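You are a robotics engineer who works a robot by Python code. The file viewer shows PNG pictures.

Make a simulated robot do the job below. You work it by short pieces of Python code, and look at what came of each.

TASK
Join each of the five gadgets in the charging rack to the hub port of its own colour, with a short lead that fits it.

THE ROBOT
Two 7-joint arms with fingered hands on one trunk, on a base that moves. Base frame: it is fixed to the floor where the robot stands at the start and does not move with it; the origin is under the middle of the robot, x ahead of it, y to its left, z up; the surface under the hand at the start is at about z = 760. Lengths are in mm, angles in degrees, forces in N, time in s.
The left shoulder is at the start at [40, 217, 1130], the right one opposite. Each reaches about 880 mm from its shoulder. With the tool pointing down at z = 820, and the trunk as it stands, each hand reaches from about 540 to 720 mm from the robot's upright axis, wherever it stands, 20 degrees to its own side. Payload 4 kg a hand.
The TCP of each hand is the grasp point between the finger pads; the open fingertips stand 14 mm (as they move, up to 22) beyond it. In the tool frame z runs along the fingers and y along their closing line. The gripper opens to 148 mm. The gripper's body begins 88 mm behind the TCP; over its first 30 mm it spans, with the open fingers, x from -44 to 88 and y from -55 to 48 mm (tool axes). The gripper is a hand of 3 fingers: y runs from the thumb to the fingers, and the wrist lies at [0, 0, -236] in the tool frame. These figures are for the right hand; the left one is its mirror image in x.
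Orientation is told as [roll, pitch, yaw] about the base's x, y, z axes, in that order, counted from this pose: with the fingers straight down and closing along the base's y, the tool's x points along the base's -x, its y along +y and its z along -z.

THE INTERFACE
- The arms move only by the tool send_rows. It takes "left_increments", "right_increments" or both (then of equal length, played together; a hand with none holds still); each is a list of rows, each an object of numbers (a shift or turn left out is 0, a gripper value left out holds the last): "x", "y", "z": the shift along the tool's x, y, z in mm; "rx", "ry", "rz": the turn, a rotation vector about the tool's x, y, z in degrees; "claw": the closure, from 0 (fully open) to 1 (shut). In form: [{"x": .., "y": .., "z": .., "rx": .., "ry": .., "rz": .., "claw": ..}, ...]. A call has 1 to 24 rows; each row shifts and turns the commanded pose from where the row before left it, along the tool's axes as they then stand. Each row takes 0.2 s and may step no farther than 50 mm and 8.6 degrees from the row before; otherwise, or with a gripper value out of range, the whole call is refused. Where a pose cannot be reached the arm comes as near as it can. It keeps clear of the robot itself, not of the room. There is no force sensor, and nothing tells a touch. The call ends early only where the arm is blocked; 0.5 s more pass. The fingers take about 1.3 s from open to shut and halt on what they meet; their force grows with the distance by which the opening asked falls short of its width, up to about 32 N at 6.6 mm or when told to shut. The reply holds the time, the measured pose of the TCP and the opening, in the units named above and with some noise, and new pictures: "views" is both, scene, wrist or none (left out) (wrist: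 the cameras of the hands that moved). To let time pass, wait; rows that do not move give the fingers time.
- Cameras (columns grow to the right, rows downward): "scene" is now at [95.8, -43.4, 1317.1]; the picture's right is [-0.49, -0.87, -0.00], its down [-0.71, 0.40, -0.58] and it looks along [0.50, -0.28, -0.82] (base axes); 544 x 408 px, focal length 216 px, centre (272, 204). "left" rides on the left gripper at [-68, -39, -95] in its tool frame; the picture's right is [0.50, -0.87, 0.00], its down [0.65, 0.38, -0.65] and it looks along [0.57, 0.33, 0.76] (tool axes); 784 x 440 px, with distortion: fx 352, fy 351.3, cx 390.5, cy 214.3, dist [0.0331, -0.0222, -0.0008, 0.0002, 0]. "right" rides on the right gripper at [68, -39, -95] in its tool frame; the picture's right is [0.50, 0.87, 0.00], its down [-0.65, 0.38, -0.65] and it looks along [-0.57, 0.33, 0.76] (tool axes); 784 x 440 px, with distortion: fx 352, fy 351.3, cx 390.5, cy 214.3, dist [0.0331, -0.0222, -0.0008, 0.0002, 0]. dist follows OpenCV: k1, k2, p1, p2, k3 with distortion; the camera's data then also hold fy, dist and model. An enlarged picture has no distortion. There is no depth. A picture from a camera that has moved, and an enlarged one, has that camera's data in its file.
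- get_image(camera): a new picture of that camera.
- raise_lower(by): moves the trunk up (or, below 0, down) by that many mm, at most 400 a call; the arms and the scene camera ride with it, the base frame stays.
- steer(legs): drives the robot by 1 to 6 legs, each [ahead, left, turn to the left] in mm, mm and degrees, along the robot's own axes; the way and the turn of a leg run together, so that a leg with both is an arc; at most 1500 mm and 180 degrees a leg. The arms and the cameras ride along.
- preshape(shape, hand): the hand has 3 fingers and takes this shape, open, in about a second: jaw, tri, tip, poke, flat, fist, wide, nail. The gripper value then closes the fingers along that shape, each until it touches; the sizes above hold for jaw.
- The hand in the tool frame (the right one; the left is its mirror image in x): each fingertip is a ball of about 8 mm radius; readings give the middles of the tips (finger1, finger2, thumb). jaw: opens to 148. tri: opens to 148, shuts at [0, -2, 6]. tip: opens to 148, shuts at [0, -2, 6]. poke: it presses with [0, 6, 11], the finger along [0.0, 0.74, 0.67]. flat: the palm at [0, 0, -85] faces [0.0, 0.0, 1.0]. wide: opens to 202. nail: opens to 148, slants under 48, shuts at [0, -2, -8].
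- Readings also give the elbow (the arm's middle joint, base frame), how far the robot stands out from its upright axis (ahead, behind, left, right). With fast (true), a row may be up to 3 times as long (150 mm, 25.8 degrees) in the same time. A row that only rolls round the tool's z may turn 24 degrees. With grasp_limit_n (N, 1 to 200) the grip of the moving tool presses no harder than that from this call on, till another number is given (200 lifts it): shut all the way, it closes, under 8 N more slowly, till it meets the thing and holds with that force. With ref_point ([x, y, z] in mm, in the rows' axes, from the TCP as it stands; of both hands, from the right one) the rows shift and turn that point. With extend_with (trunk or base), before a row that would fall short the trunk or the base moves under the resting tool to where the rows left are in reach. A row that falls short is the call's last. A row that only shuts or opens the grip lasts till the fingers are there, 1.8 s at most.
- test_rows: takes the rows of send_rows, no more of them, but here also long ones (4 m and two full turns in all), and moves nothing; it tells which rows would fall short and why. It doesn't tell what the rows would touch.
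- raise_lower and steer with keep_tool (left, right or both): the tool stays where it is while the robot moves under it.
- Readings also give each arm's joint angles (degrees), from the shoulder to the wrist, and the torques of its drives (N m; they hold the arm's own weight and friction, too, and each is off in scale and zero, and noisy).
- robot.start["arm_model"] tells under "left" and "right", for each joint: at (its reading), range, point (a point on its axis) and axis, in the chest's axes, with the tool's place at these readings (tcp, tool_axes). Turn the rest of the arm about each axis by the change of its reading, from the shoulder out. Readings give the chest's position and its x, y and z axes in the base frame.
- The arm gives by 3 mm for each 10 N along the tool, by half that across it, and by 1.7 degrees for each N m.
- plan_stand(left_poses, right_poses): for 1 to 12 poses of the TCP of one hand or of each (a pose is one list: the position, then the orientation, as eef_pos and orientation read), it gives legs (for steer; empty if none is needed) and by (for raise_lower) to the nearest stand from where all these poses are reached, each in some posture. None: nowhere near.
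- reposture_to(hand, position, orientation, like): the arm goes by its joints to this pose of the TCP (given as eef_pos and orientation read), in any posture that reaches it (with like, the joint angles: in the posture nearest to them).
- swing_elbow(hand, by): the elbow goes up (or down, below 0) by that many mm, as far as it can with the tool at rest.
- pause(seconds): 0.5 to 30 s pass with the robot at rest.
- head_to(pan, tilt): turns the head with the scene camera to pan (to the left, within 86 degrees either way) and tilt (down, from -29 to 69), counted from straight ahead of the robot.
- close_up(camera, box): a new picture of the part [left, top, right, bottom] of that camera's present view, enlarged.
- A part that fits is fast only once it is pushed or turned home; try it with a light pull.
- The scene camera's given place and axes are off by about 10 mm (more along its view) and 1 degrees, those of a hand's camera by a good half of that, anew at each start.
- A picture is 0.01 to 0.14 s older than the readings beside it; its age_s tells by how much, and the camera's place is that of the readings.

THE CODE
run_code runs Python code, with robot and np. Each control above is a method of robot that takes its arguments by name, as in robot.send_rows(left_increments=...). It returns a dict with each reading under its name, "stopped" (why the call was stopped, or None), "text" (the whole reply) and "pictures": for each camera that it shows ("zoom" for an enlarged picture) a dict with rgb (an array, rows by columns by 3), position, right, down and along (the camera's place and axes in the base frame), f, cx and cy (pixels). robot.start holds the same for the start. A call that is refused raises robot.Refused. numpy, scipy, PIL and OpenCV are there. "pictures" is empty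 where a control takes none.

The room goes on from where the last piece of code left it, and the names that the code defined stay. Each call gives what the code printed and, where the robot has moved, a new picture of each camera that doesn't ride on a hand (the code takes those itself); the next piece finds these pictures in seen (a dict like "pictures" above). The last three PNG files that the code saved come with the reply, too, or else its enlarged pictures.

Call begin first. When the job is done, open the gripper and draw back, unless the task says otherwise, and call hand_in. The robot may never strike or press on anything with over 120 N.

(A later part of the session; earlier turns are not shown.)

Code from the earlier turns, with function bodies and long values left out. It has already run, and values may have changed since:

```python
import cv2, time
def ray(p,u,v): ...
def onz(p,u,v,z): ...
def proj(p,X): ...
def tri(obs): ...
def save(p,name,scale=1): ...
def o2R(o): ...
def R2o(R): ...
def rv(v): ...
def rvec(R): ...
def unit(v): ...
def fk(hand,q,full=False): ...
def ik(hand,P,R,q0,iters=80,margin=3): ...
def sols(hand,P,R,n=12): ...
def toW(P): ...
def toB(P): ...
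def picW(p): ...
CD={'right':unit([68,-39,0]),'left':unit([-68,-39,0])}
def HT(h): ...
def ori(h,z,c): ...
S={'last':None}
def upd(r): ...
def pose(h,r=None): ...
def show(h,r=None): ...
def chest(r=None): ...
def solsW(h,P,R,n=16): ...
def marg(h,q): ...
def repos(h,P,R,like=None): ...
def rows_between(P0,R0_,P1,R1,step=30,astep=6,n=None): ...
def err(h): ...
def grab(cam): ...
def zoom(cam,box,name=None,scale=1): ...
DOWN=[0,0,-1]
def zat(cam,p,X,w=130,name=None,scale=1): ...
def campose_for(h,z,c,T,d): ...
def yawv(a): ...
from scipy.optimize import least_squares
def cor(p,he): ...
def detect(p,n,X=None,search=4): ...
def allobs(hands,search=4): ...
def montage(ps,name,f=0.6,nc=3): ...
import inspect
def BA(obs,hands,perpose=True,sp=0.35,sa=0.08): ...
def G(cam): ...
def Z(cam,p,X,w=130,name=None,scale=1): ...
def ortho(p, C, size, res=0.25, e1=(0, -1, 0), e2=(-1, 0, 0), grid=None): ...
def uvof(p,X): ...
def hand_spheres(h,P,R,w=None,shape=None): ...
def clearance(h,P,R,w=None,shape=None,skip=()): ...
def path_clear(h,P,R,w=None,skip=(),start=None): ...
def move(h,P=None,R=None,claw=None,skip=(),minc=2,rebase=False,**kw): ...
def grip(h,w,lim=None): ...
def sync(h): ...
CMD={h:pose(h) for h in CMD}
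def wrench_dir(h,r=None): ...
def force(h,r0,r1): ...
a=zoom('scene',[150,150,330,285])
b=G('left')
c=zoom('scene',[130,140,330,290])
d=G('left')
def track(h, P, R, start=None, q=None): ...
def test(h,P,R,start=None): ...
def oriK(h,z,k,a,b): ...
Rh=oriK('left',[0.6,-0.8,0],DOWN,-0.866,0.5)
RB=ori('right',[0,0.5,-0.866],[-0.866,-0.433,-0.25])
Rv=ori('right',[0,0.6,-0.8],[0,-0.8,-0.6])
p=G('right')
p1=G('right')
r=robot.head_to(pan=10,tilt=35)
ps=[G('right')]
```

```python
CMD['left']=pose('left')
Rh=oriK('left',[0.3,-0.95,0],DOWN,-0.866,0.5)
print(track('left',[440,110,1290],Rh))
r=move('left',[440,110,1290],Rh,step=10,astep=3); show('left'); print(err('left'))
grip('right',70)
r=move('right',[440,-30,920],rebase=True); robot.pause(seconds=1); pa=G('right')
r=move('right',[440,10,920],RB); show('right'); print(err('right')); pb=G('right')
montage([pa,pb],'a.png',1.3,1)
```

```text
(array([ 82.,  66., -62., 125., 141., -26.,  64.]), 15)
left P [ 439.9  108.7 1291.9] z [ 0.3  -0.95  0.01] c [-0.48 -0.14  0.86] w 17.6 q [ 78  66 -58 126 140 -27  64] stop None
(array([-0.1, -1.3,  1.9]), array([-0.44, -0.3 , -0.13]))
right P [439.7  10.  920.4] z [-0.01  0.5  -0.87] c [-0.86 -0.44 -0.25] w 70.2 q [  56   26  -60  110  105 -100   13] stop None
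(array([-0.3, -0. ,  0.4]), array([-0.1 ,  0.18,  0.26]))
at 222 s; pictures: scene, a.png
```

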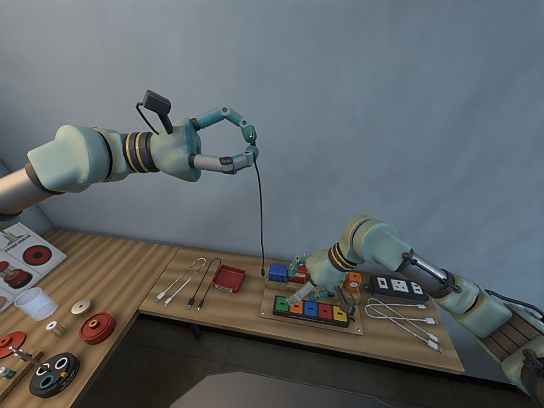

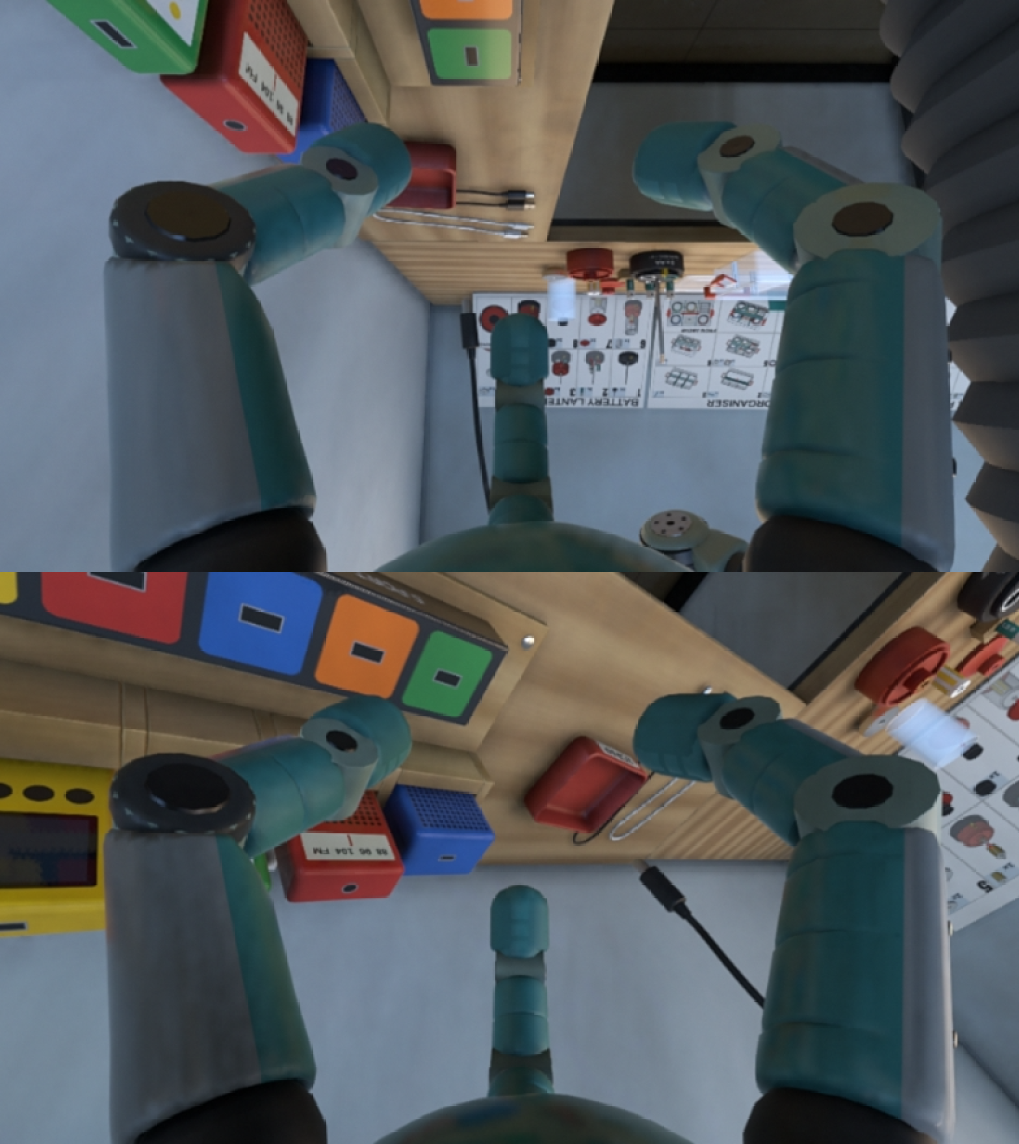

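```python
X,e=tri([(pa,468/1.3,331/1.3),(pb,663/1.3,(889-572)/1.3)]); print(X,e)
# plug models: origin at the middle of the body's front face, +z forward, x across the width, y through the thickness
MOD={'A':dict(body=(15,7.6,21),shell=(12,4.5,12),rel=8),'C':dict(body=(11,6,19),shell=(8.3,2.5,6.7),rel=7),'B':dict(body=(9.5,9.5,20),shell=(5.5,5.5,9.5),rel=6)}
def segs(kind):
    m=MOD[kind]; out=[]
    for (w,t,l),z0,z1 in [(m['body'],-m['body'][2],0),(m['shell'],0,m['shell'][2])]:
        if kind=='B':
            a=np.linspace(0,2*np.pi,25); ring=np.stack([np.cos(a),np.sin(a)],1)*w/2
            for z in (z0,z1): out+=[(np.r_[ring[i],z],np.r_[ring[i+1],z]) for i in range(24)]
        else:
            c=[(-w/2,-t/2),(w/2,-t/2),(w/2,t/2),(-w/2,t/2)]
            for i in range(4):
                for z in (z0,z1): out.append((np.r_[c[i],z],np.r_[c[(i+1)%4],z]))
                out.append((np.r_[c[i],z0],np.r_[c[i],z1]))
    out.append((np.r_[0,0,-m['body'][2]],np.r_[0,0,-m['body'][2]-m['rel']]))
    return np.array(out)
def overlay(p,kind,O,R,im=None,col=(255,255,0)):
    im=p['rgb'].copy() if im is None else im
    sg=segs(kind); uv=proj(p,(sg.reshape(-1,3)@R.T+O)).reshape(-1,2,2)
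    for a,b in uv: cv2.line(im,tuple((a*16).astype(int)),tuple((b*16).astype(int)),col,1,cv2.LINE_AA,4)
    return im
def axR(z,x=(0,1,0)):
    z=unit(z); x=unit(np.array(x,float)-z*np.dot(x,z)); return np.stack([x,np.cross(z,x),z],1)
r=move('right',[440,10,X[2]+10]) ; pc=G('right'); zc=Z('right',pc,X,130)
r=move('right',[X[0],X[1]-45,X[2]+5]); pd=G('right'); zd=Z('right',pd,X,130); show('right')
Rp=axR(DOWN); O=X+[0,0,-10]
montage([overlay(zc,'B',O,Rp),overlay(zd,'B',O,Rp),pd['rgb']],'a.png',1,2)
```

```text
[467.28 108.34 931.86] [0.36, 0.36]
right P [466.2  63.1 937.4] z [-0.01  0.5  -0.87] c [-0.86 -0.44 -0.25] w 70.2 q [  61   17  -61  101  104 -101   14] stop None
at 224 s; pictures: scene, a.png
```

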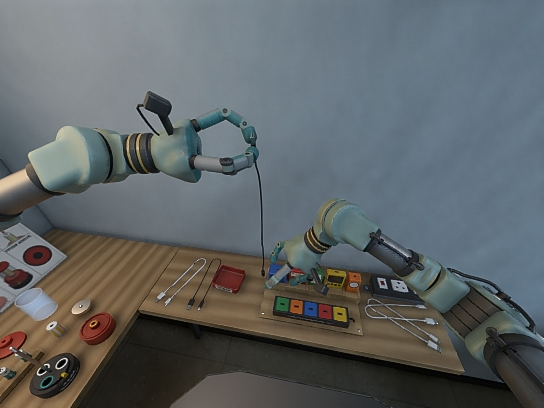

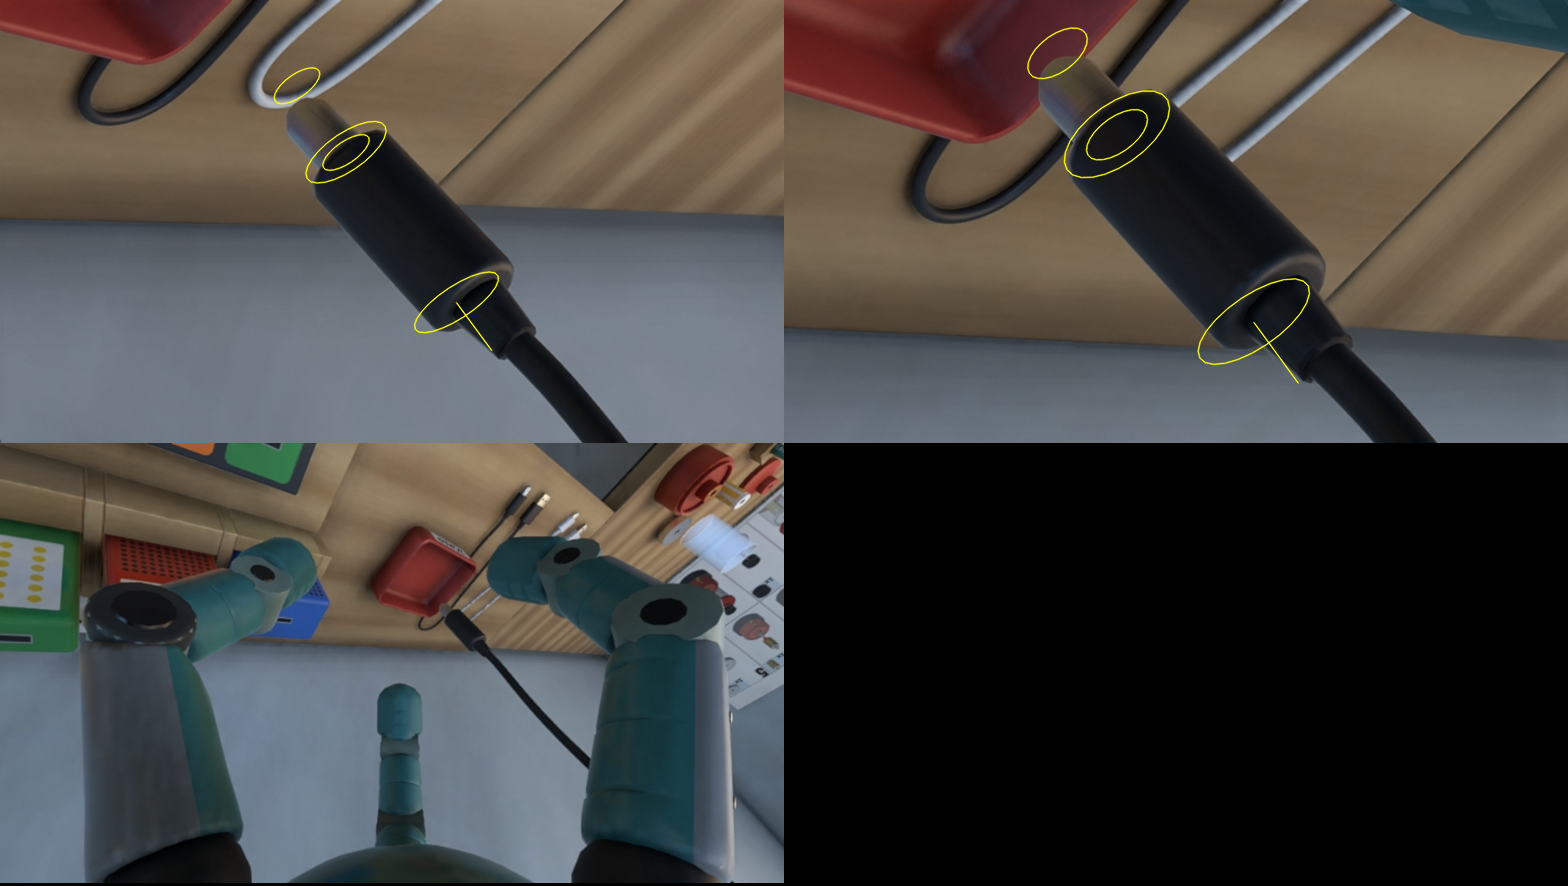

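```python
def finger_caps(h,r=None):
    r=r or S['last']; P,R=pose(h,r); caps=[]
    nail=r[h+'_shape']=='nail' and r[h+'_gripper_width']<55
    for t in r[h+'_fingertips']:
        t=np.array(t); rr=np.hypot(t[0],t[1]); e=np.array([t[0],t[1],0])/rr; ez=np.array([0,0,1.])
        k=max(0,1-(rr-8)/74)
        if nail: ch=[t,e*(rr+20.7)-15.5*ez,e*(rr*0.75+45)-43*ez,e*38-90*ez]
        else: ch=[t,e*(rr+17*k)-9.5*ez,e*(45.5+(rr-13.5)*0.55)-41*ez,e*38-90*ez]
        for a,b in zip(ch[:-1],ch[1:]):
            for s_ in np.linspace(0,1,6): caps.append(np.r_[P+R@(a+(b-a)*s_),9.6])
    caps.append(np.r_[P-R[:,2]*120,42])
    return np.array(caps)
def occl(o,X,caps):
    d=X-o; L=np.linalg.norm(d,axis=1); d=d/L[:,None]; v=caps[:,:3]-o
    t=np.clip(d@v.T,0,(L-0.5)[:,None]); dist2=(v**2).sum(1)[None]-2*t*(d@v.T)+t**2
    return (dist2<caps[:,3][None]**2).any(1)
def parts(kind):
    m=MOD[kind]; return [(m['body'][0],m['body'][1],-m['body'][2],0),(m['shell'][0],m['shell'][1],0,m['shell'][2])]
def inside(kind,X,eps=0.15):
    out=np.zeros(X.shape[:-1],bool)
    for w,t,z0,z1 in parts(kind):
        a=(np.hypot(X[...,0],X[...,1])<w/2-eps) if kind=='B' else ((np.abs(X[...,0])<w/2-eps)&(np.abs(X[...,1])<t/2-eps))
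        out|=a&(X[...,2]>z0+(eps if z0<0 else -1))&(X[...,2]<z1-eps)
    return out
def edge_samples(kind,oc,ds=0.7):
    P=[];T=[]
    for j,(w,t,z0,z1) in enumerate(parts(kind)):
        if kind=='B':
            a0=np.arctan2(oc[1],oc[0]); da=np.arccos(min(1,w/2/max(np.hypot(oc[0],oc[1]),w/2)))
            for a in (a0+da,a0-da):
                for z in np.arange(z0+0.8,z1-(2 if j else 0.5),ds): P.append([w/2*np.cos(a),w/2*np.sin(a),z]);T.append([0,0,1])
            for z,rr in ([(z0+0.25,w/2-0.25),(z1,w/2)] if j==0 else [(z1-0.4,w/2-0.9)]):
                for a in np.arange(0,2*np.pi,ds/rr):
                    if j==1 and oc[2]<z1 and np.cos(a-a0)>-0.0 and False: continue
                    P.append([rr*np.cos(a),rr*np.sin(a),z]);T.append([-np.sin(a),np.cos(a),0])
        else:
            b=(0.25 if j==0 else (0.3 if kind=='C' else 0.0))
            hw=np.array([w/2-b,t/2-b,(z1-z0)/2-(b if j==0 else 0)]); cz=np.array([0,0,(z0+z1)/2]); ol=oc-cz
            for ax in range(3):
                o1,o2=[k for k in range(3) if k!=ax]
                for s1 in (-1,1):
                    for s2 in (-1,1):
                        f1=s1*ol[o1]>hw[o1]; f2=s2*ol[o2]>hw[o2]
                        if not(f1 or f2): continue
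                        if f1 and f2 and (j==0 or kind=='C'): continue   # rounded inner edges show poorly
                        if j==1 and ax!=2 and s2<0: continue
                        for u in np.arange(-hw[ax]+0.8,hw[ax]-0.7,ds):
                            x=np.zeros(3); x[ax]=u; x[o1]=s1*hw[o1]; x[o2]=s2*hw[o2]; P.append(x+cz); T.append(np.eye(3)[ax])
    P=np.array(P,float);T=np.array(T,float)
    d=oc-P; d/=np.linalg.norm(d,axis=1)[:,None]
    occ=inside(kind,P[:,None]+d[:,None]*np.arange(0.3,30,0.4)[None,:,None],0.4 if kind!='B' else 0.15).any(1)
    return P[~occ],T[~occ]
def prep(p):
    if 'lg' not in p: p['lg']=cv2.GaussianBlur(np.sqrt(p['rgb'].astype(np.float32)+4)*16,(0,0),1.0)
    return p['lg']
def find_edges(p,Xw,Tw,rng_mm):
    uv=proj(p,Xw); t=proj(p,Xw+Tw*0.1)-uv; t/=np.linalg.norm(t,axis=1)[:,None]+1e-9; n=np.stack([-t[:,1],t[:,0]],1)
    ppm=p['f']/np.mean((Xw-p['position'])@p['along']); N=max(3,int(rng_mm*ppm)); s_=np.arange(-N-1,N+2)
    lg=prep(p); acc=0
    for o in (-0.25,0,0.25):
        q=(uv[:,None]+n[:,None]*s_[None,:,None]+t[:,None]*o*ppm).astype(np.float32)
        acc=acc+cv2.remap(lg,q[...,0],q[...,1],cv2.INTER_LINEAR,borderMode=cv2.BORDER_REPLICATE)/3
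    g=np.linalg.norm(acc[:,2:]-acc[:,:-2],axis=2); s_=s_[1:-1]
    sc_=np.minimum(g,25+0.15*g)*np.exp(-0.5*(s_/(0.8*N))**2); sc_[:,1:-1]*=(g[:,1:-1]>=g[:,2:])&(g[:,1:-1]>=g[:,:-2]); sc_[:,[0,-1]]=0
    k=np.clip(sc_.argmax(1),1,len(s_)-2); i=np.arange(len(k)); a,b,c=g[i,k-1],g[i,k],g[i,k+1]
    off=s_[k]+np.clip(0.5*(a-c)/(a-2*b+c-1e-6),-.5,.5); H,Wd=lg.shape[:2]
    ok=(b>5)&(sc_[i,k]>0)&(uv[:,0]>3)&(uv[:,0]<Wd-3)&(uv[:,1]>3)&(uv[:,1]<H-3)
    return uv+n*off[:,None],n,ok,ppm
def fit_plug(kind,O,R,views,ranges=(2.5,1.8,1.2,0.8,0.5,0.35,0.35),sp=3,sa=8,extra=None,verbose=True):
    O=np.array(O,float); O0=O.copy(); Ri=R.copy()
    for rg in ranges:
        data=[]
        for p in views:
            Pm,Tm=edge_samples(kind,R.T@(p['position']-O)); Xw=Pm@R.T+O
            if p.get('caps') is not None:
                k=~occl(p['position'],Xw,p['caps']); Pm,Tm,Xw=Pm[k],Tm[k],Xw[k]
            if len(Pm)<3: continue
            e,n,ok,ppm=find_edges(p,Xw,Tm@R.T,rg); data.append((p,Pm[ok],e[ok],n[ok],ppm,len(Pm)))
        def f(x):
            Rn=R@rv(x[3:]); On=O+x[:3]
            res=[((proj(p,Pm@Rn.T+On)-e)*n).sum(1)/ppm/(rg*0.3) for p,Pm,e,n,ppm,_ in data if len(Pm)]
            res+=[(On-O0)/sp,rvec(Ri.T@Rn)/sa]
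            if extra: res.append(extra(On,Rn))
            return np.concatenate(res)
        s=least_squares(f,np.zeros(6),loss='cauchy',f_scale=1.0,x_scale=[1,1,1,3,3,3],diff_step=None)
        O=O+s.x[:3]; R=R@rv(s.x[3:])
    if verbose: print('fit',[(int((np.abs(((proj(p,Pm@R.T+O)-e)*n).sum(1)/ppm)<0.15).sum()),N) for p,Pm,e,n,ppm,N in data if len(Pm)],'O',O.round(2),'axis',R[:,2].round(3),'x',R[:,0].round(3))
    return O,R
def draw(p,kind,O,R,im=None,col=(255,255,0)):
    im=p['rgb'].copy() if im is None else im
    Pm,Tm=edge_samples(kind,R.T@(p['position']-O)); Xw=Pm@R.T+O
    k=occl(p['position'],Xw,p['caps']) if p.get('caps') is not None else np.zeros(len(Xw),bool)
    for uv,o in zip(proj(p,Xw),k):
        if np.abs(uv).max()<5000: cv2.circle(im,tuple((uv*16).astype(int)),20,(255,0,255) if o else col,-1,cv2.LINE_AA,4)
    return im
def ZZ(cam,X,w=130):
    P,R=pose(cam); p=LASTP.get(cam)
    p=G(cam); z=Z(cam,p,X,w); z['caps']=np.vstack([finger_caps('left'),finger_caps('right')]); z['full']=p; z['hand']=pose(cam); return z
LASTP={}
O,Rp=fit_plug('B',X+[0,0,-10],axR(DOWN),[zc,zd])
montage([draw(zc,'B',O,Rp),draw(zd,'B',O,Rp)],'a.png',1,2)
```

```text
fit [(49, 136), (86, 134)] O [464.29 102.04 926.51] axis [ 0.13 -0.01 -0.99] x [-0.16  0.99 -0.03]
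at 224 s; pictures: a.png
```

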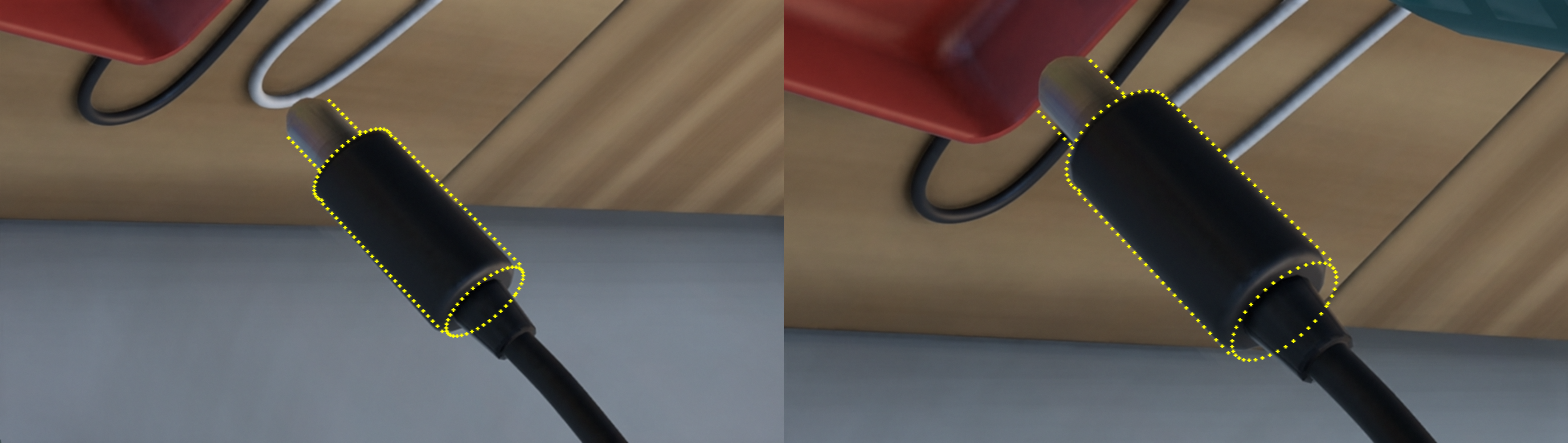

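```python
MOD['B']=dict(body=(9.7,9.7,19.9),shell=(5.5,5.5,9.5),rel=6)
MOD['A']=dict(body=(15,7.6,20.8),shell=(12,4.5,11.8),rel=8)
src=inspect.getsource(edge_samples) if False else None
_es=edge_samples
def edge_samples(kind,oc,ds=0.7):
    P,T=_es(kind,oc,ds)
    if kind=='B':
        k=(P[:,2]<-19.5)&(T[:,2]==0); P=P.copy(); P[k,:2]*=4.3/4.6; P[k,2]=-19.7
    return P,T
def grasp_pose(h,O,ax,g,alpha,hc,side):
    # ax: plug's forward axis; g: side (across the plug) toward which the cord leaves the hand; side: +1/-1 picks the gap
    ax=unit(ax); g=unit(np.array(g,float)-ax*np.dot(g,ax)); a=np.radians(alpha)
    z=np.cos(a)*ax+np.sin(a)*g; gg=np.cos(a)*g-np.sin(a)*ax
    c=-0.5*gg+side*0.866*np.cross(z,gg); R=ori(h,z,c)
    return np.array(O)-ax*hc-z*6,R
O1=X+10*unit([0.12,0,-1])
P,R=grasp_pose('right',O1,[0.12,0,-1],[0,1,0],24,15,-1); print(P,R@CD['right'])
r=move('right',P+[0,-45,0],R,claw=1-50/148); robot.pause(seconds=0.7); ze=ZZ('right',X)
r=move('right',P,R,step=8); robot.pause(seconds=1); zf=ZZ('right',X); show('right')
O,Rp=fit_plug('B',O1,axR([0.12,0,-1]),[zc,ze,zf,pa],ranges=(1.8,1.2,0.8,0.5,0.35,0.35))
montage([draw(zc,'B',O,Rp),draw(ze,'B',O,Rp),draw(zf,'B',O,Rp),zf['full']],'a.png',1,2)
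```

```text
[466.03 105.9  942.26] [-0.84 -0.46 -0.31]
right P [465.9 105.6 942.1] z [ 0.11  0.41 -0.91] c [-0.84 -0.46 -0.31] w 51.4 q [  65   10  -67  101   97 -104   23] stop None
fit [(31, 137), (13, 104), (5, 133), (59, 114)] O [468.44 109.35 922.05] axis [ 0.13  0.06 -0.99] x [-0.06  1.    0.05]
at 229 s; pictures: scene, a.png
```

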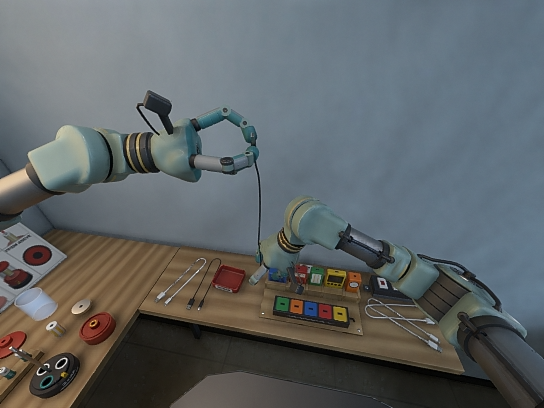

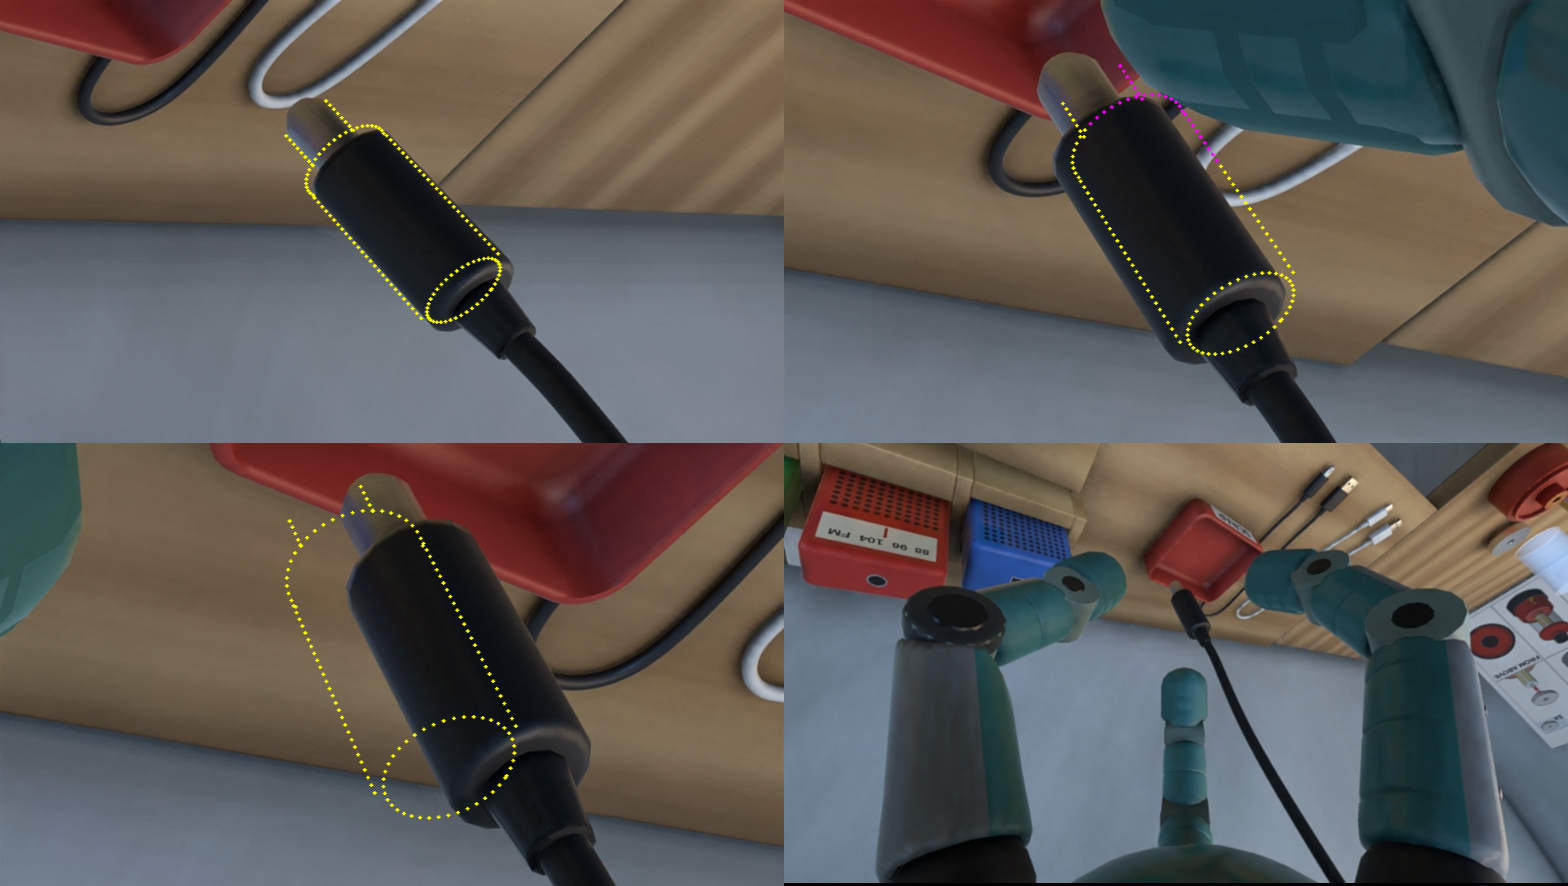

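```python
def init_px(p,kind,fuv,ruv,O,Rg):
    L=MOD[kind]['body'][2]
    def f(x):
        R=Rg@rv(x[3:]); o=np.array(O)+x[:3]; uv=proj(p,[o,o-R[:,2]*L])
        return np.r_[(uv-np.array([fuv,ruv])).ravel()/3,x[:3]/6,x[3:]/8]
    x=least_squares(f,np.zeros(6)).x; return np.array(O)+x[:3],Rg@rv(x[3:])
def inhand(h,O,R,hp=None):
    P,Rh=hp or pose(h); M=Rh@HT(h); return M.T@(O-P),M.T@R
def report(h,kind,O,R,r=None):
    r=r or S['last']; P,Rh=pose(h,r)
    tips=np.array(r[h+'_fingertips'])@Rh.T+P; loc=(tips-O)@R
    o,Rr=inhand(h,O,R,(P,Rh)); print('tips in plug frame',loc.round(1).tolist(),'mean',loc.mean(0).round(1),'| tilt',np.degrees(np.arccos(Rr[2,2])).round(1),'o',o.round(1),'ax',Rr[:,2].round(3),'x',Rr[:,0].round(3))
    return loc
O,Rp=init_px(zf,'B',(410,127),(520,335),O1,axR([0.12,0,-1]))
O,Rp=fit_plug('B',O,Rp,[zf],ranges=(1.2,0.8,0.5,0.35,0.35),sp=8,sa=10); report('right','B',O,Rp)
O2,Rp2=init_px(zc,'B',(352,160),(473,297),O1,axR([0.12,0,-1]))
O2,Rp2=fit_plug('B',O2,Rp2,[zc],ranges=(1.2,0.8,0.5,0.35,0.35),sp=8,sa=10)
montage([draw(zf,'B',O,Rp),draw(zc,'B',O2,Rp2)],'a.png',1,2)
```

```text
fit [(104, 133)] O [466.38 112.34 924.25] axis [ 0.15  0.04 -0.99] x [-0.15  0.99  0.02]
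tips in plug frame [[14.6, -24.0, -19.3], [6.8, 32.0, -17.1], [-34.5, -3.2, 0.1]] mean [ -4.4   1.6 -12.1] | tilt 21.7 o [ 2.  -0.1 19. ] ax [ 0.16 -0.33  0.93] x [-0.33  0.87  0.37]
fit [(107, 137)] O [466.85 106.88 924.38] axis [ 0.14  0.05 -0.99] x [0.09 0.99 0.07]
at 229 s; pictures: a.png
```

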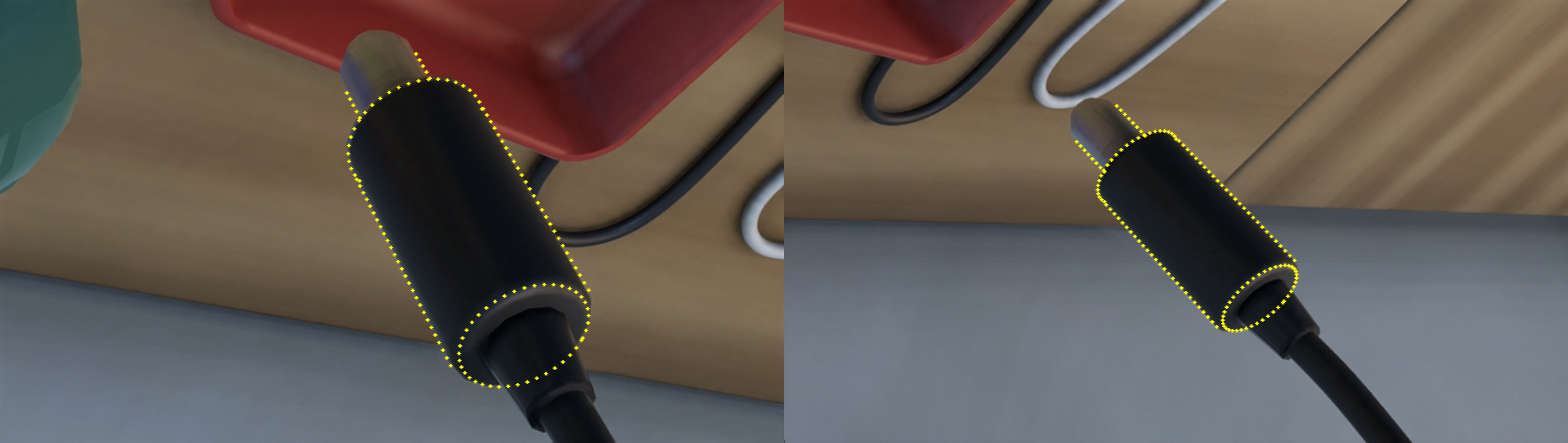

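```python
MOD['B']=dict(body=(9.85,9.85,20.1),shell=(5.5,5.5,9.5),rel=6)
r=move('right',CMD['right'][0]+[0,1,2])
r=grip('right',25); r=grip('right',0,5); r=upd(robot.pause(seconds=0.5)); print(r['right_gripper_width'],r['right_fingertips'])
P,R=pose('right'); zg=ZZ('right',P+R[:,2]*6)
save(np.vstack([zg['rgb'],zg['full']['rgb']]),'a.png',1.3)
```

```text
0.0 [[6.1, 3.9, 5.4], [-6.7, 4.0, 6.5], [-0.3, -7.0, 6.0]]
at 233 s; pictures: scene, a.png
```

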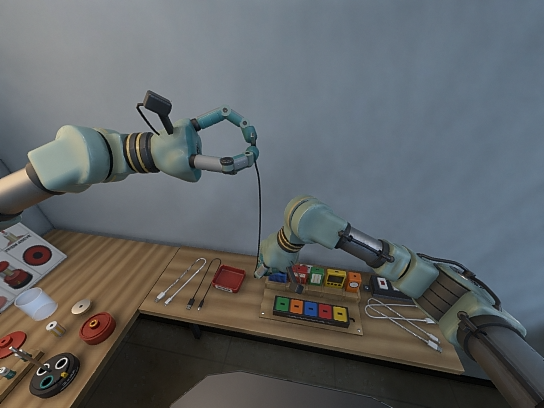

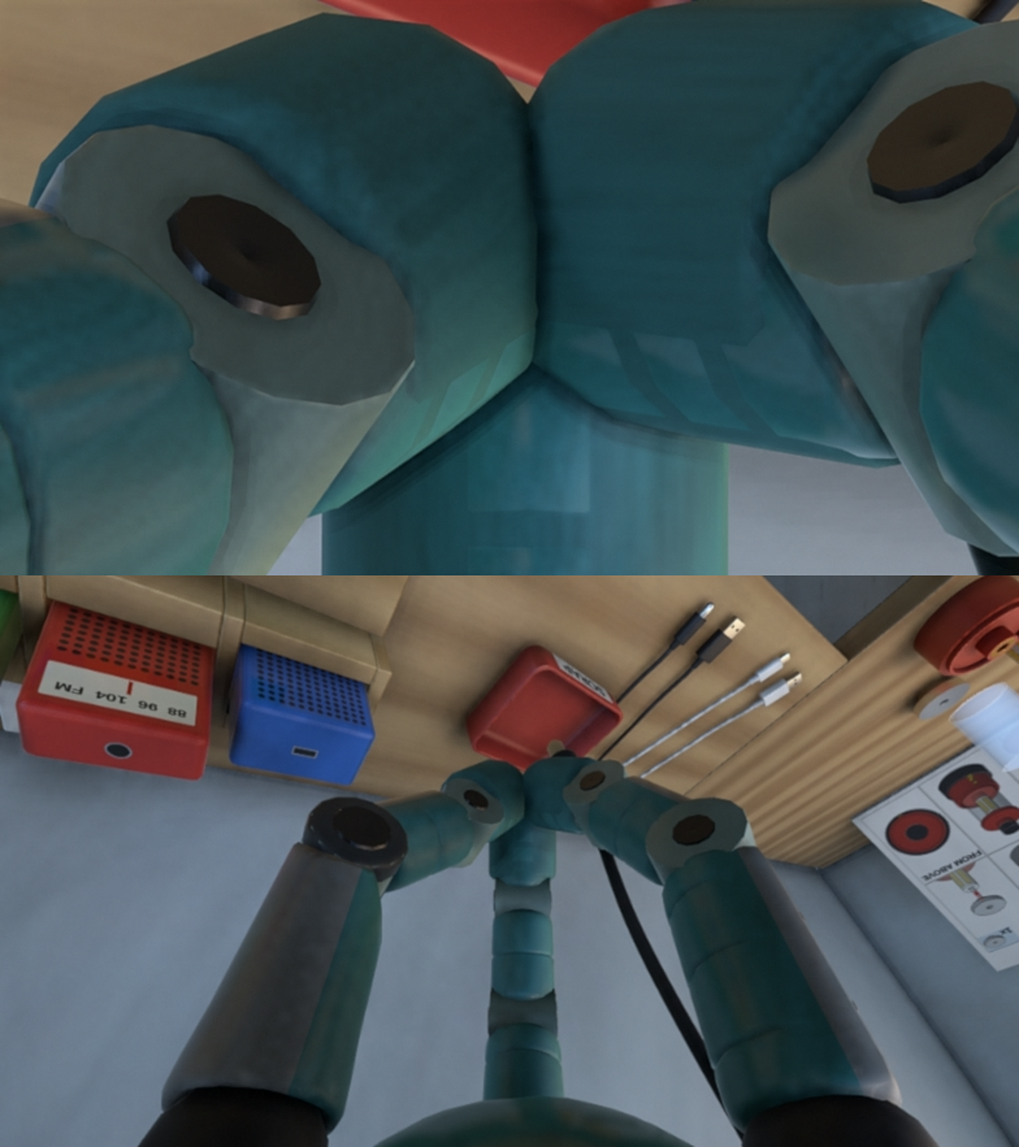

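```python
r=grip('right',45)
P,R=grasp_pose('right',[466.9,109,922.5],[0.14,0.04,-1],[0,1,0],28,15,-1)
r=move('right',P,R,step=5); robot.pause(seconds=1)
def look_plug(cam,kind,O,Rp,ranges=(4,3,2,1.2,0.8,0.5,0.35,0.35),w=130,multi=True):
    z=ZZ(cam,O-Rp[:,2]*MOD[kind]['body'][2]*0.3,w)
    return (z,)+search_fit(kind,O,Rp,z)
def score(kind,O,R,p,sh):
    # edge strength along the model for a set of picture shifts sh (n,2)
    Pm,Tm=edge_samples(kind,R.T@(p['position']-O),1.0); Xw=Pm@R.T+O
    if p.get('caps') is not None:
        k=~occl(p['position'],Xw,p['caps']); Xw,Tm=Xw[k],Tm[k]
    if len(Xw)<5: return np.zeros(len(sh))
    if 'gx' not in p:
        lg=cv2.GaussianBlur(prep(p),(0,0),3); p['gx']=cv2.Sobel(lg,cv2.CV_32F,1,0)/8; p['gy']=cv2.Sobel(lg,cv2.CV_32F,0,1)/8
    uv=proj(p,Xw); t=proj(p,Xw+Tm@R.T*0.1)-uv; t/=np.linalg.norm(t,axis=1)[:,None]+1e-9; n=np.stack([-t[:,1],t[:,0]],1)
    q=(uv[None]+sh[:,None]).astype(np.float32)
    g=cv2.remap(p['gx'],q[...,0],q[...,1],cv2.INTER_NEAREST)*n[None,:,0:1]+cv2.remap(p['gy'],q[...,0],q[...,1],cv2.INTER_NEAREST)*n[None,:,1:2]
    return np.minimum(np.linalg.norm(g,axis=2),4).mean(1)
def search_fit(kind,O,R,z,rng_mm=7,sp=5,sa=10,angs=(-8,-4,0,4,8),extra=None):
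    d=(O-z['position'])@z['along']; ppm=z['f']/d; g=np.arange(-rng_mm*ppm,rng_mm*ppm,3); sh=np.stack(np.meshgrid(g,g),-1).reshape(-1,2)
    vd=unit(O-z['position']); best=(-1,)
    for a in angs:
        Ra=rv(vd*a)@R; Oa=O-R[:,2]*8+Ra[:,2]*8; s_=score(kind,Oa,Ra,z,sh); k=s_.argmax()
        if s_[k]>best[0]: best=(s_[k],Oa+(z['right']*sh[k,0]+z['down']*sh[k,1])/ppm,Ra)
    return fit_plug(kind,best[1],best[2],[z],ranges=(1.2,0.8,0.6,0.5,0.35,0.35),sp=sp,sa=sa,extra=extra)
z,O,Rp=look_plug('right','B',np.array([466.9,109,922.5]),Rp); loc=report('right','B',O,Rp)
montage([draw(z,'B',O,Rp),z['full']],'a.png',1,2)
```

```text
fit [(26, 133)] O [463.39 118.15 922.04] axis [ 0.05  0.16 -0.99] x [-0.1   0.98  0.15]
tips in plug frame [[7.3, -23.3, -18.5], [4.2, 27.7, -23.7], [-36.7, 0.3, -5.3]] mean [ -8.4   1.6 -15.8] | tilt 21.5 o [ 1.9  3.5 23. ] ax [ 0.25 -0.26  0.93] x [-0.4   0.85  0.35]
at 237 s; pictures: scene, a.png
```

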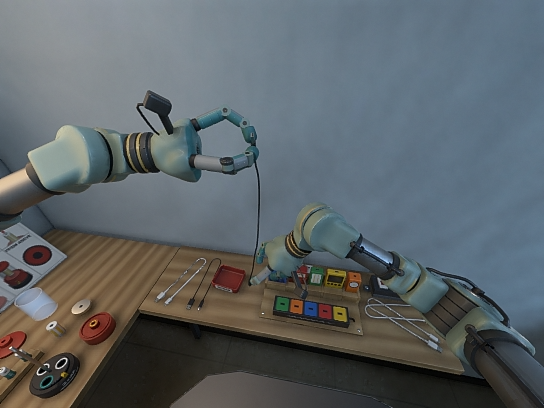

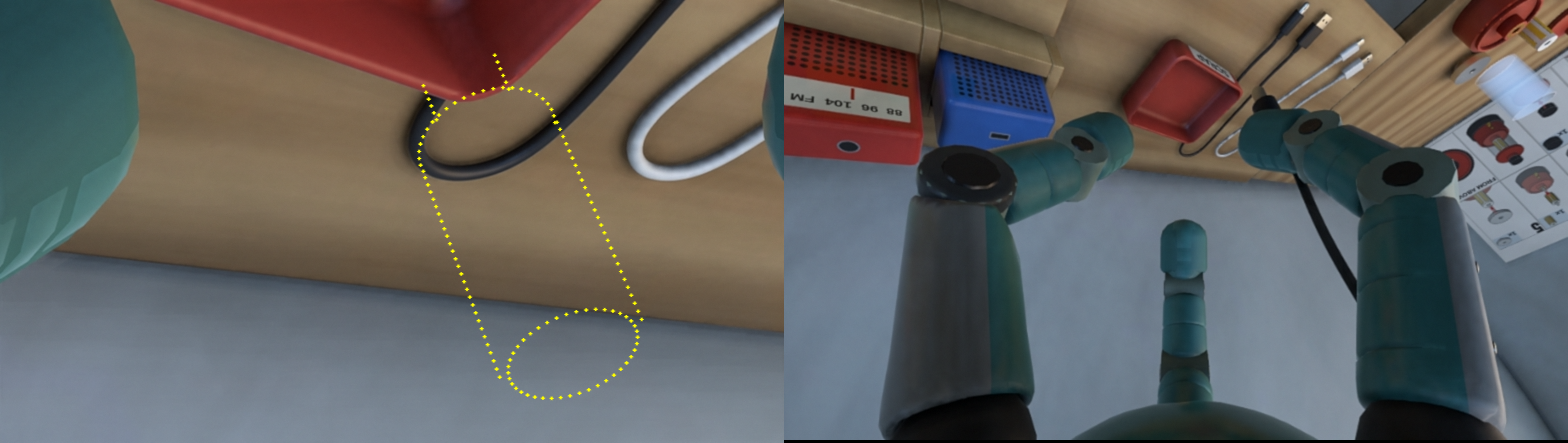

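```python
r=move('right',P+[0,-60,0],claw=1-70/148,step=10); robot.pause(seconds=1.5)
O0=np.array([466.9,109,922.5]); Rp=axR([0.14,0.04,-1])
z0,O,Rp=look_plug('right','B',O0,Rp)
P,R=grasp_pose('right',O,Rp[:,2],[0,1,0],28,15,-1)
r=move('right',P,R,step=8); robot.pause(seconds=1); r=grip('right',45)
z,O2,Rp2=look_plug('right','B',O,Rp); loc=report('right','B',O2,Rp2)
montage([draw(z0,'B',O,Rp),z0['full'],draw(z,'B',O2,Rp2),z['full']],'a.png',1,2)
```

```text
fit [(24, 133)] O [469.27 108.12 918.6 ] axis [ 0.22  0.12 -0.97] x [-0.1   0.99  0.1 ]
fit [(85, 136)] O [473.01 101.87 922.9 ] axis [ 0.17  0.03 -0.98] x [-0.09  1.    0.01]
tips in plug frame [[18.5, -30.8, -18.4], [15.1, 21.8, -20.8], [-19.3, -6.1, 6.0]] mean [  4.8  -5.  -11.1] | tilt 33.5 o [  1.  -10.6  13. ] ax [ 0.32 -0.45  0.83] x [-0.35  0.76  0.55]
at 248 s; pictures: scene, a.png
```

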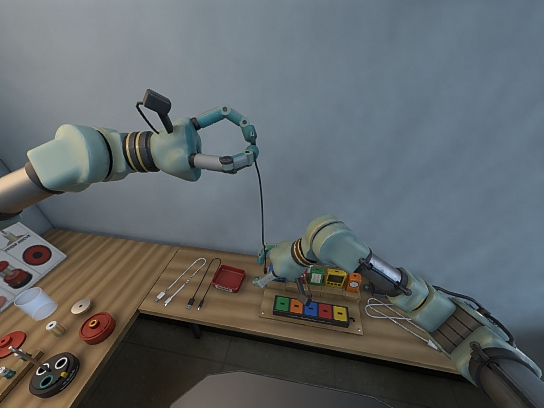

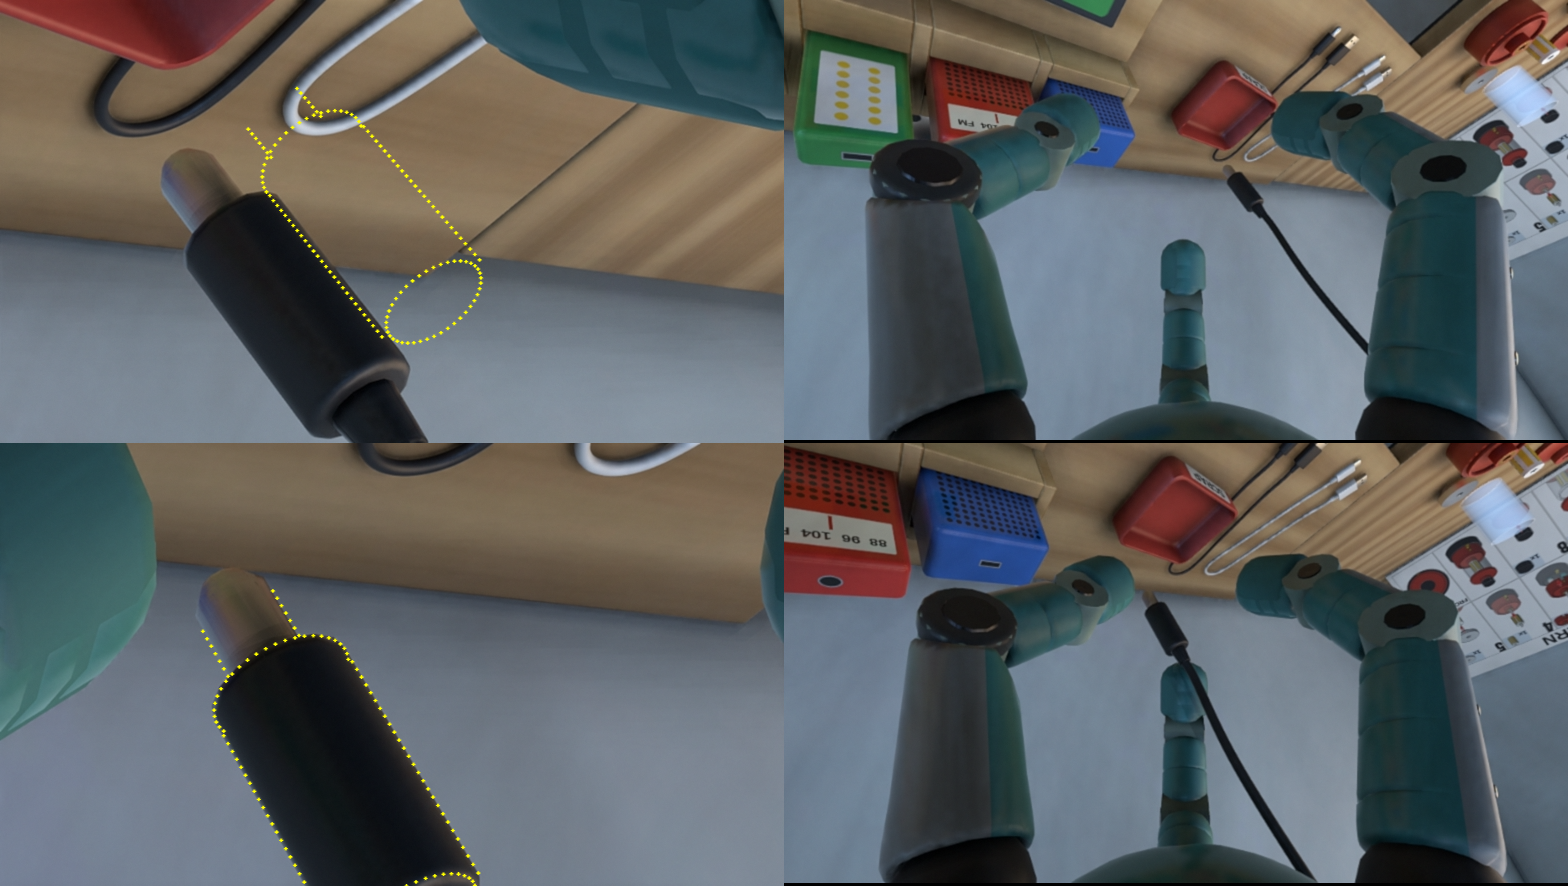

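```python
def look_plug(cam,kind,O,Rp,coarse=True,w=130,rng_mm=16,**kw):
    L=MOD[kind]['body'][2]
    if coarse:
        z=ZZ(cam,O-Rp[:,2]*L*0.3,260); O,Rp=search_fit(kind,O,Rp,z,rng_mm=rng_mm,**kw)
    z=ZZ(cam,O-Rp[:,2]*L*0.3,w)
    return (z,)+search_fit(kind,O,Rp,z,rng_mm=2 if coarse else 5,angs=(-3,0,3),**kw)
def center_on(h,kind,O,Rp,g,alpha,hc,side,bias=1.0,n=4,tol=1.0,reorient=True):
    for i in range(n):
        P,R=grasp_pose(h,O,Rp[:,2],g,alpha,hc,side)
        gg=unit(np.array(g,float)-Rp[:,2]*np.dot(g,Rp[:,2]))
        if i>0 or not reorient: R=CMD[h][1]
        want=O-Rp[:,2]*hc+gg*bias     # where the ring's centre should be
        Pm,Rm=pose(h); d=want-(Pm+Rm[:,2]*6)
        print('off',d.round(1))
        if i>0 and np.linalg.norm(d)<tol: break
        Pc,Rc=CMD[h]; move(h,Pc+Rc[:,2]*6+d-R[:,2]*6,R,step=5,astep=2); robot.pause(seconds=0.8); upd(robot.pause(seconds=0.5))
        z,O,Rp=look_plug(h,kind,O,Rp,coarse=(i==0),w=150)
    report(h,kind,O,Rp); return z,O,Rp
z,O,Rp=center_on('right','B',O2,Rp2,[0,1,0],26,15,-1)
montage([draw(z,'B',O,Rp),z['full']],'a.png',1,2)
```

```text
off [ 4.3 -3.4  4.8]
fit [(85, 131)] O [469.46  99.11 926.47] axis [ 0.2   0.07 -0.98] x [-0.01  1.    0.07]
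fit [(96, 133)] O [470.17  99.85 925.68] axis [ 0.19  0.05 -0.98] x [-0.06  1.    0.04]
off [-2.3 -3.   2.8]
fit [(94, 131)] O [470.98  99.17 925.88] axis [ 0.19  0.06 -0.98] x [-0.08  1.    0.04]
off [-0.8 -0.4 -0.2]
tips in plug frame [[17.0, -24.6, -21.9], [13.2, 27.9, -21.0], [-24.9, -1.6, -2.2]] mean [  1.8   0.6 -15.1] | tilt 24.2 o [ 4.2 -6.2 19.2] ax [ 0.19 -0.36  0.91] x [-0.4   0.82  0.41]
at 253 s; pictures: scene, a.png
```

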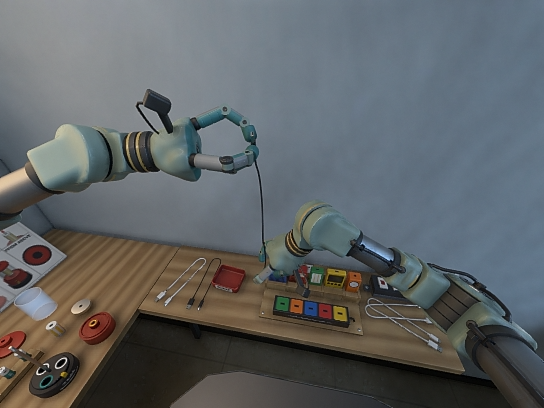

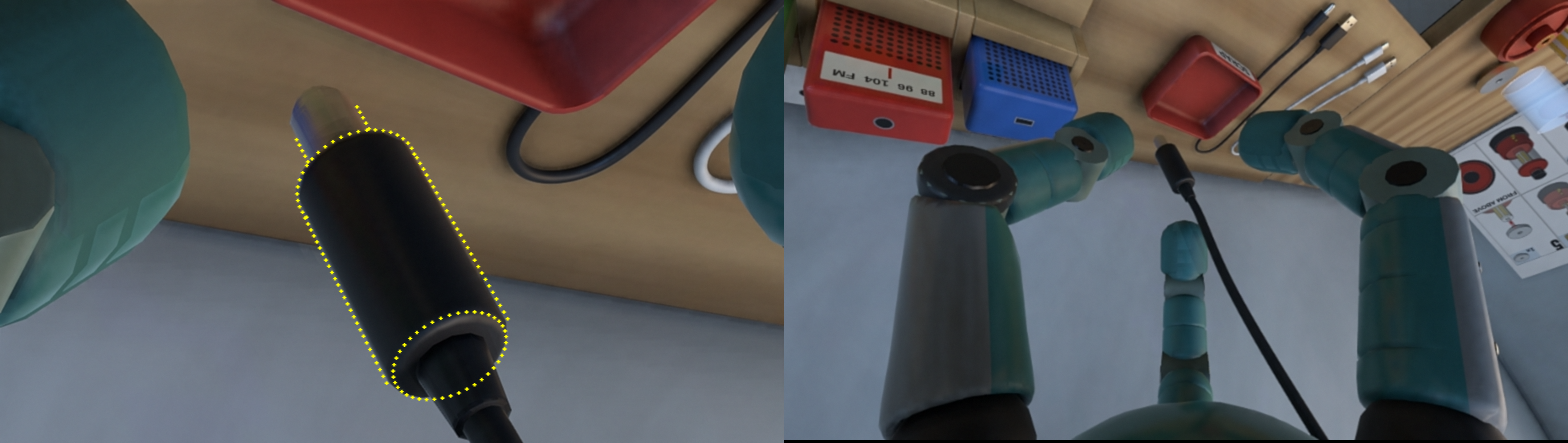

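```python
ims=[]
for w in [26,17]:
    r=grip('right',w); r=upd(robot.pause(seconds=0.7)); print(r['right_gripper_width'],r['right_fingertips'])
    z=ZZ('right',O-Rp[:,2]*7,170); ims.append(draw(z,'B',O,Rp))
r=grip('right',0,5); r=upd(robot.pause(seconds=0.7)); print(r['right_gripper_width'],r['right_fingertips'])
z=ZZ('right',O-Rp[:,2]*7,170); ims+=[z['rgb'],z['full']]
montage(ims,'a.png',1,2)
```

```text
26.6 [[19.3, 11.0, 6.2], [-17.9, 10.4, 6.0], [-0.6, -21.3, 6.1]]
16.6 [[14.4, 7.8, 5.8], [-13.9, 8.1, 6.3], [0.1, -17.3, 5.6]]
0.0 [[6.0, 4.0, 8.1], [-6.1, 4.3, 7.2], [-0.1, -6.1, 6.6]]
at 259 s; pictures: scene, a.png
```

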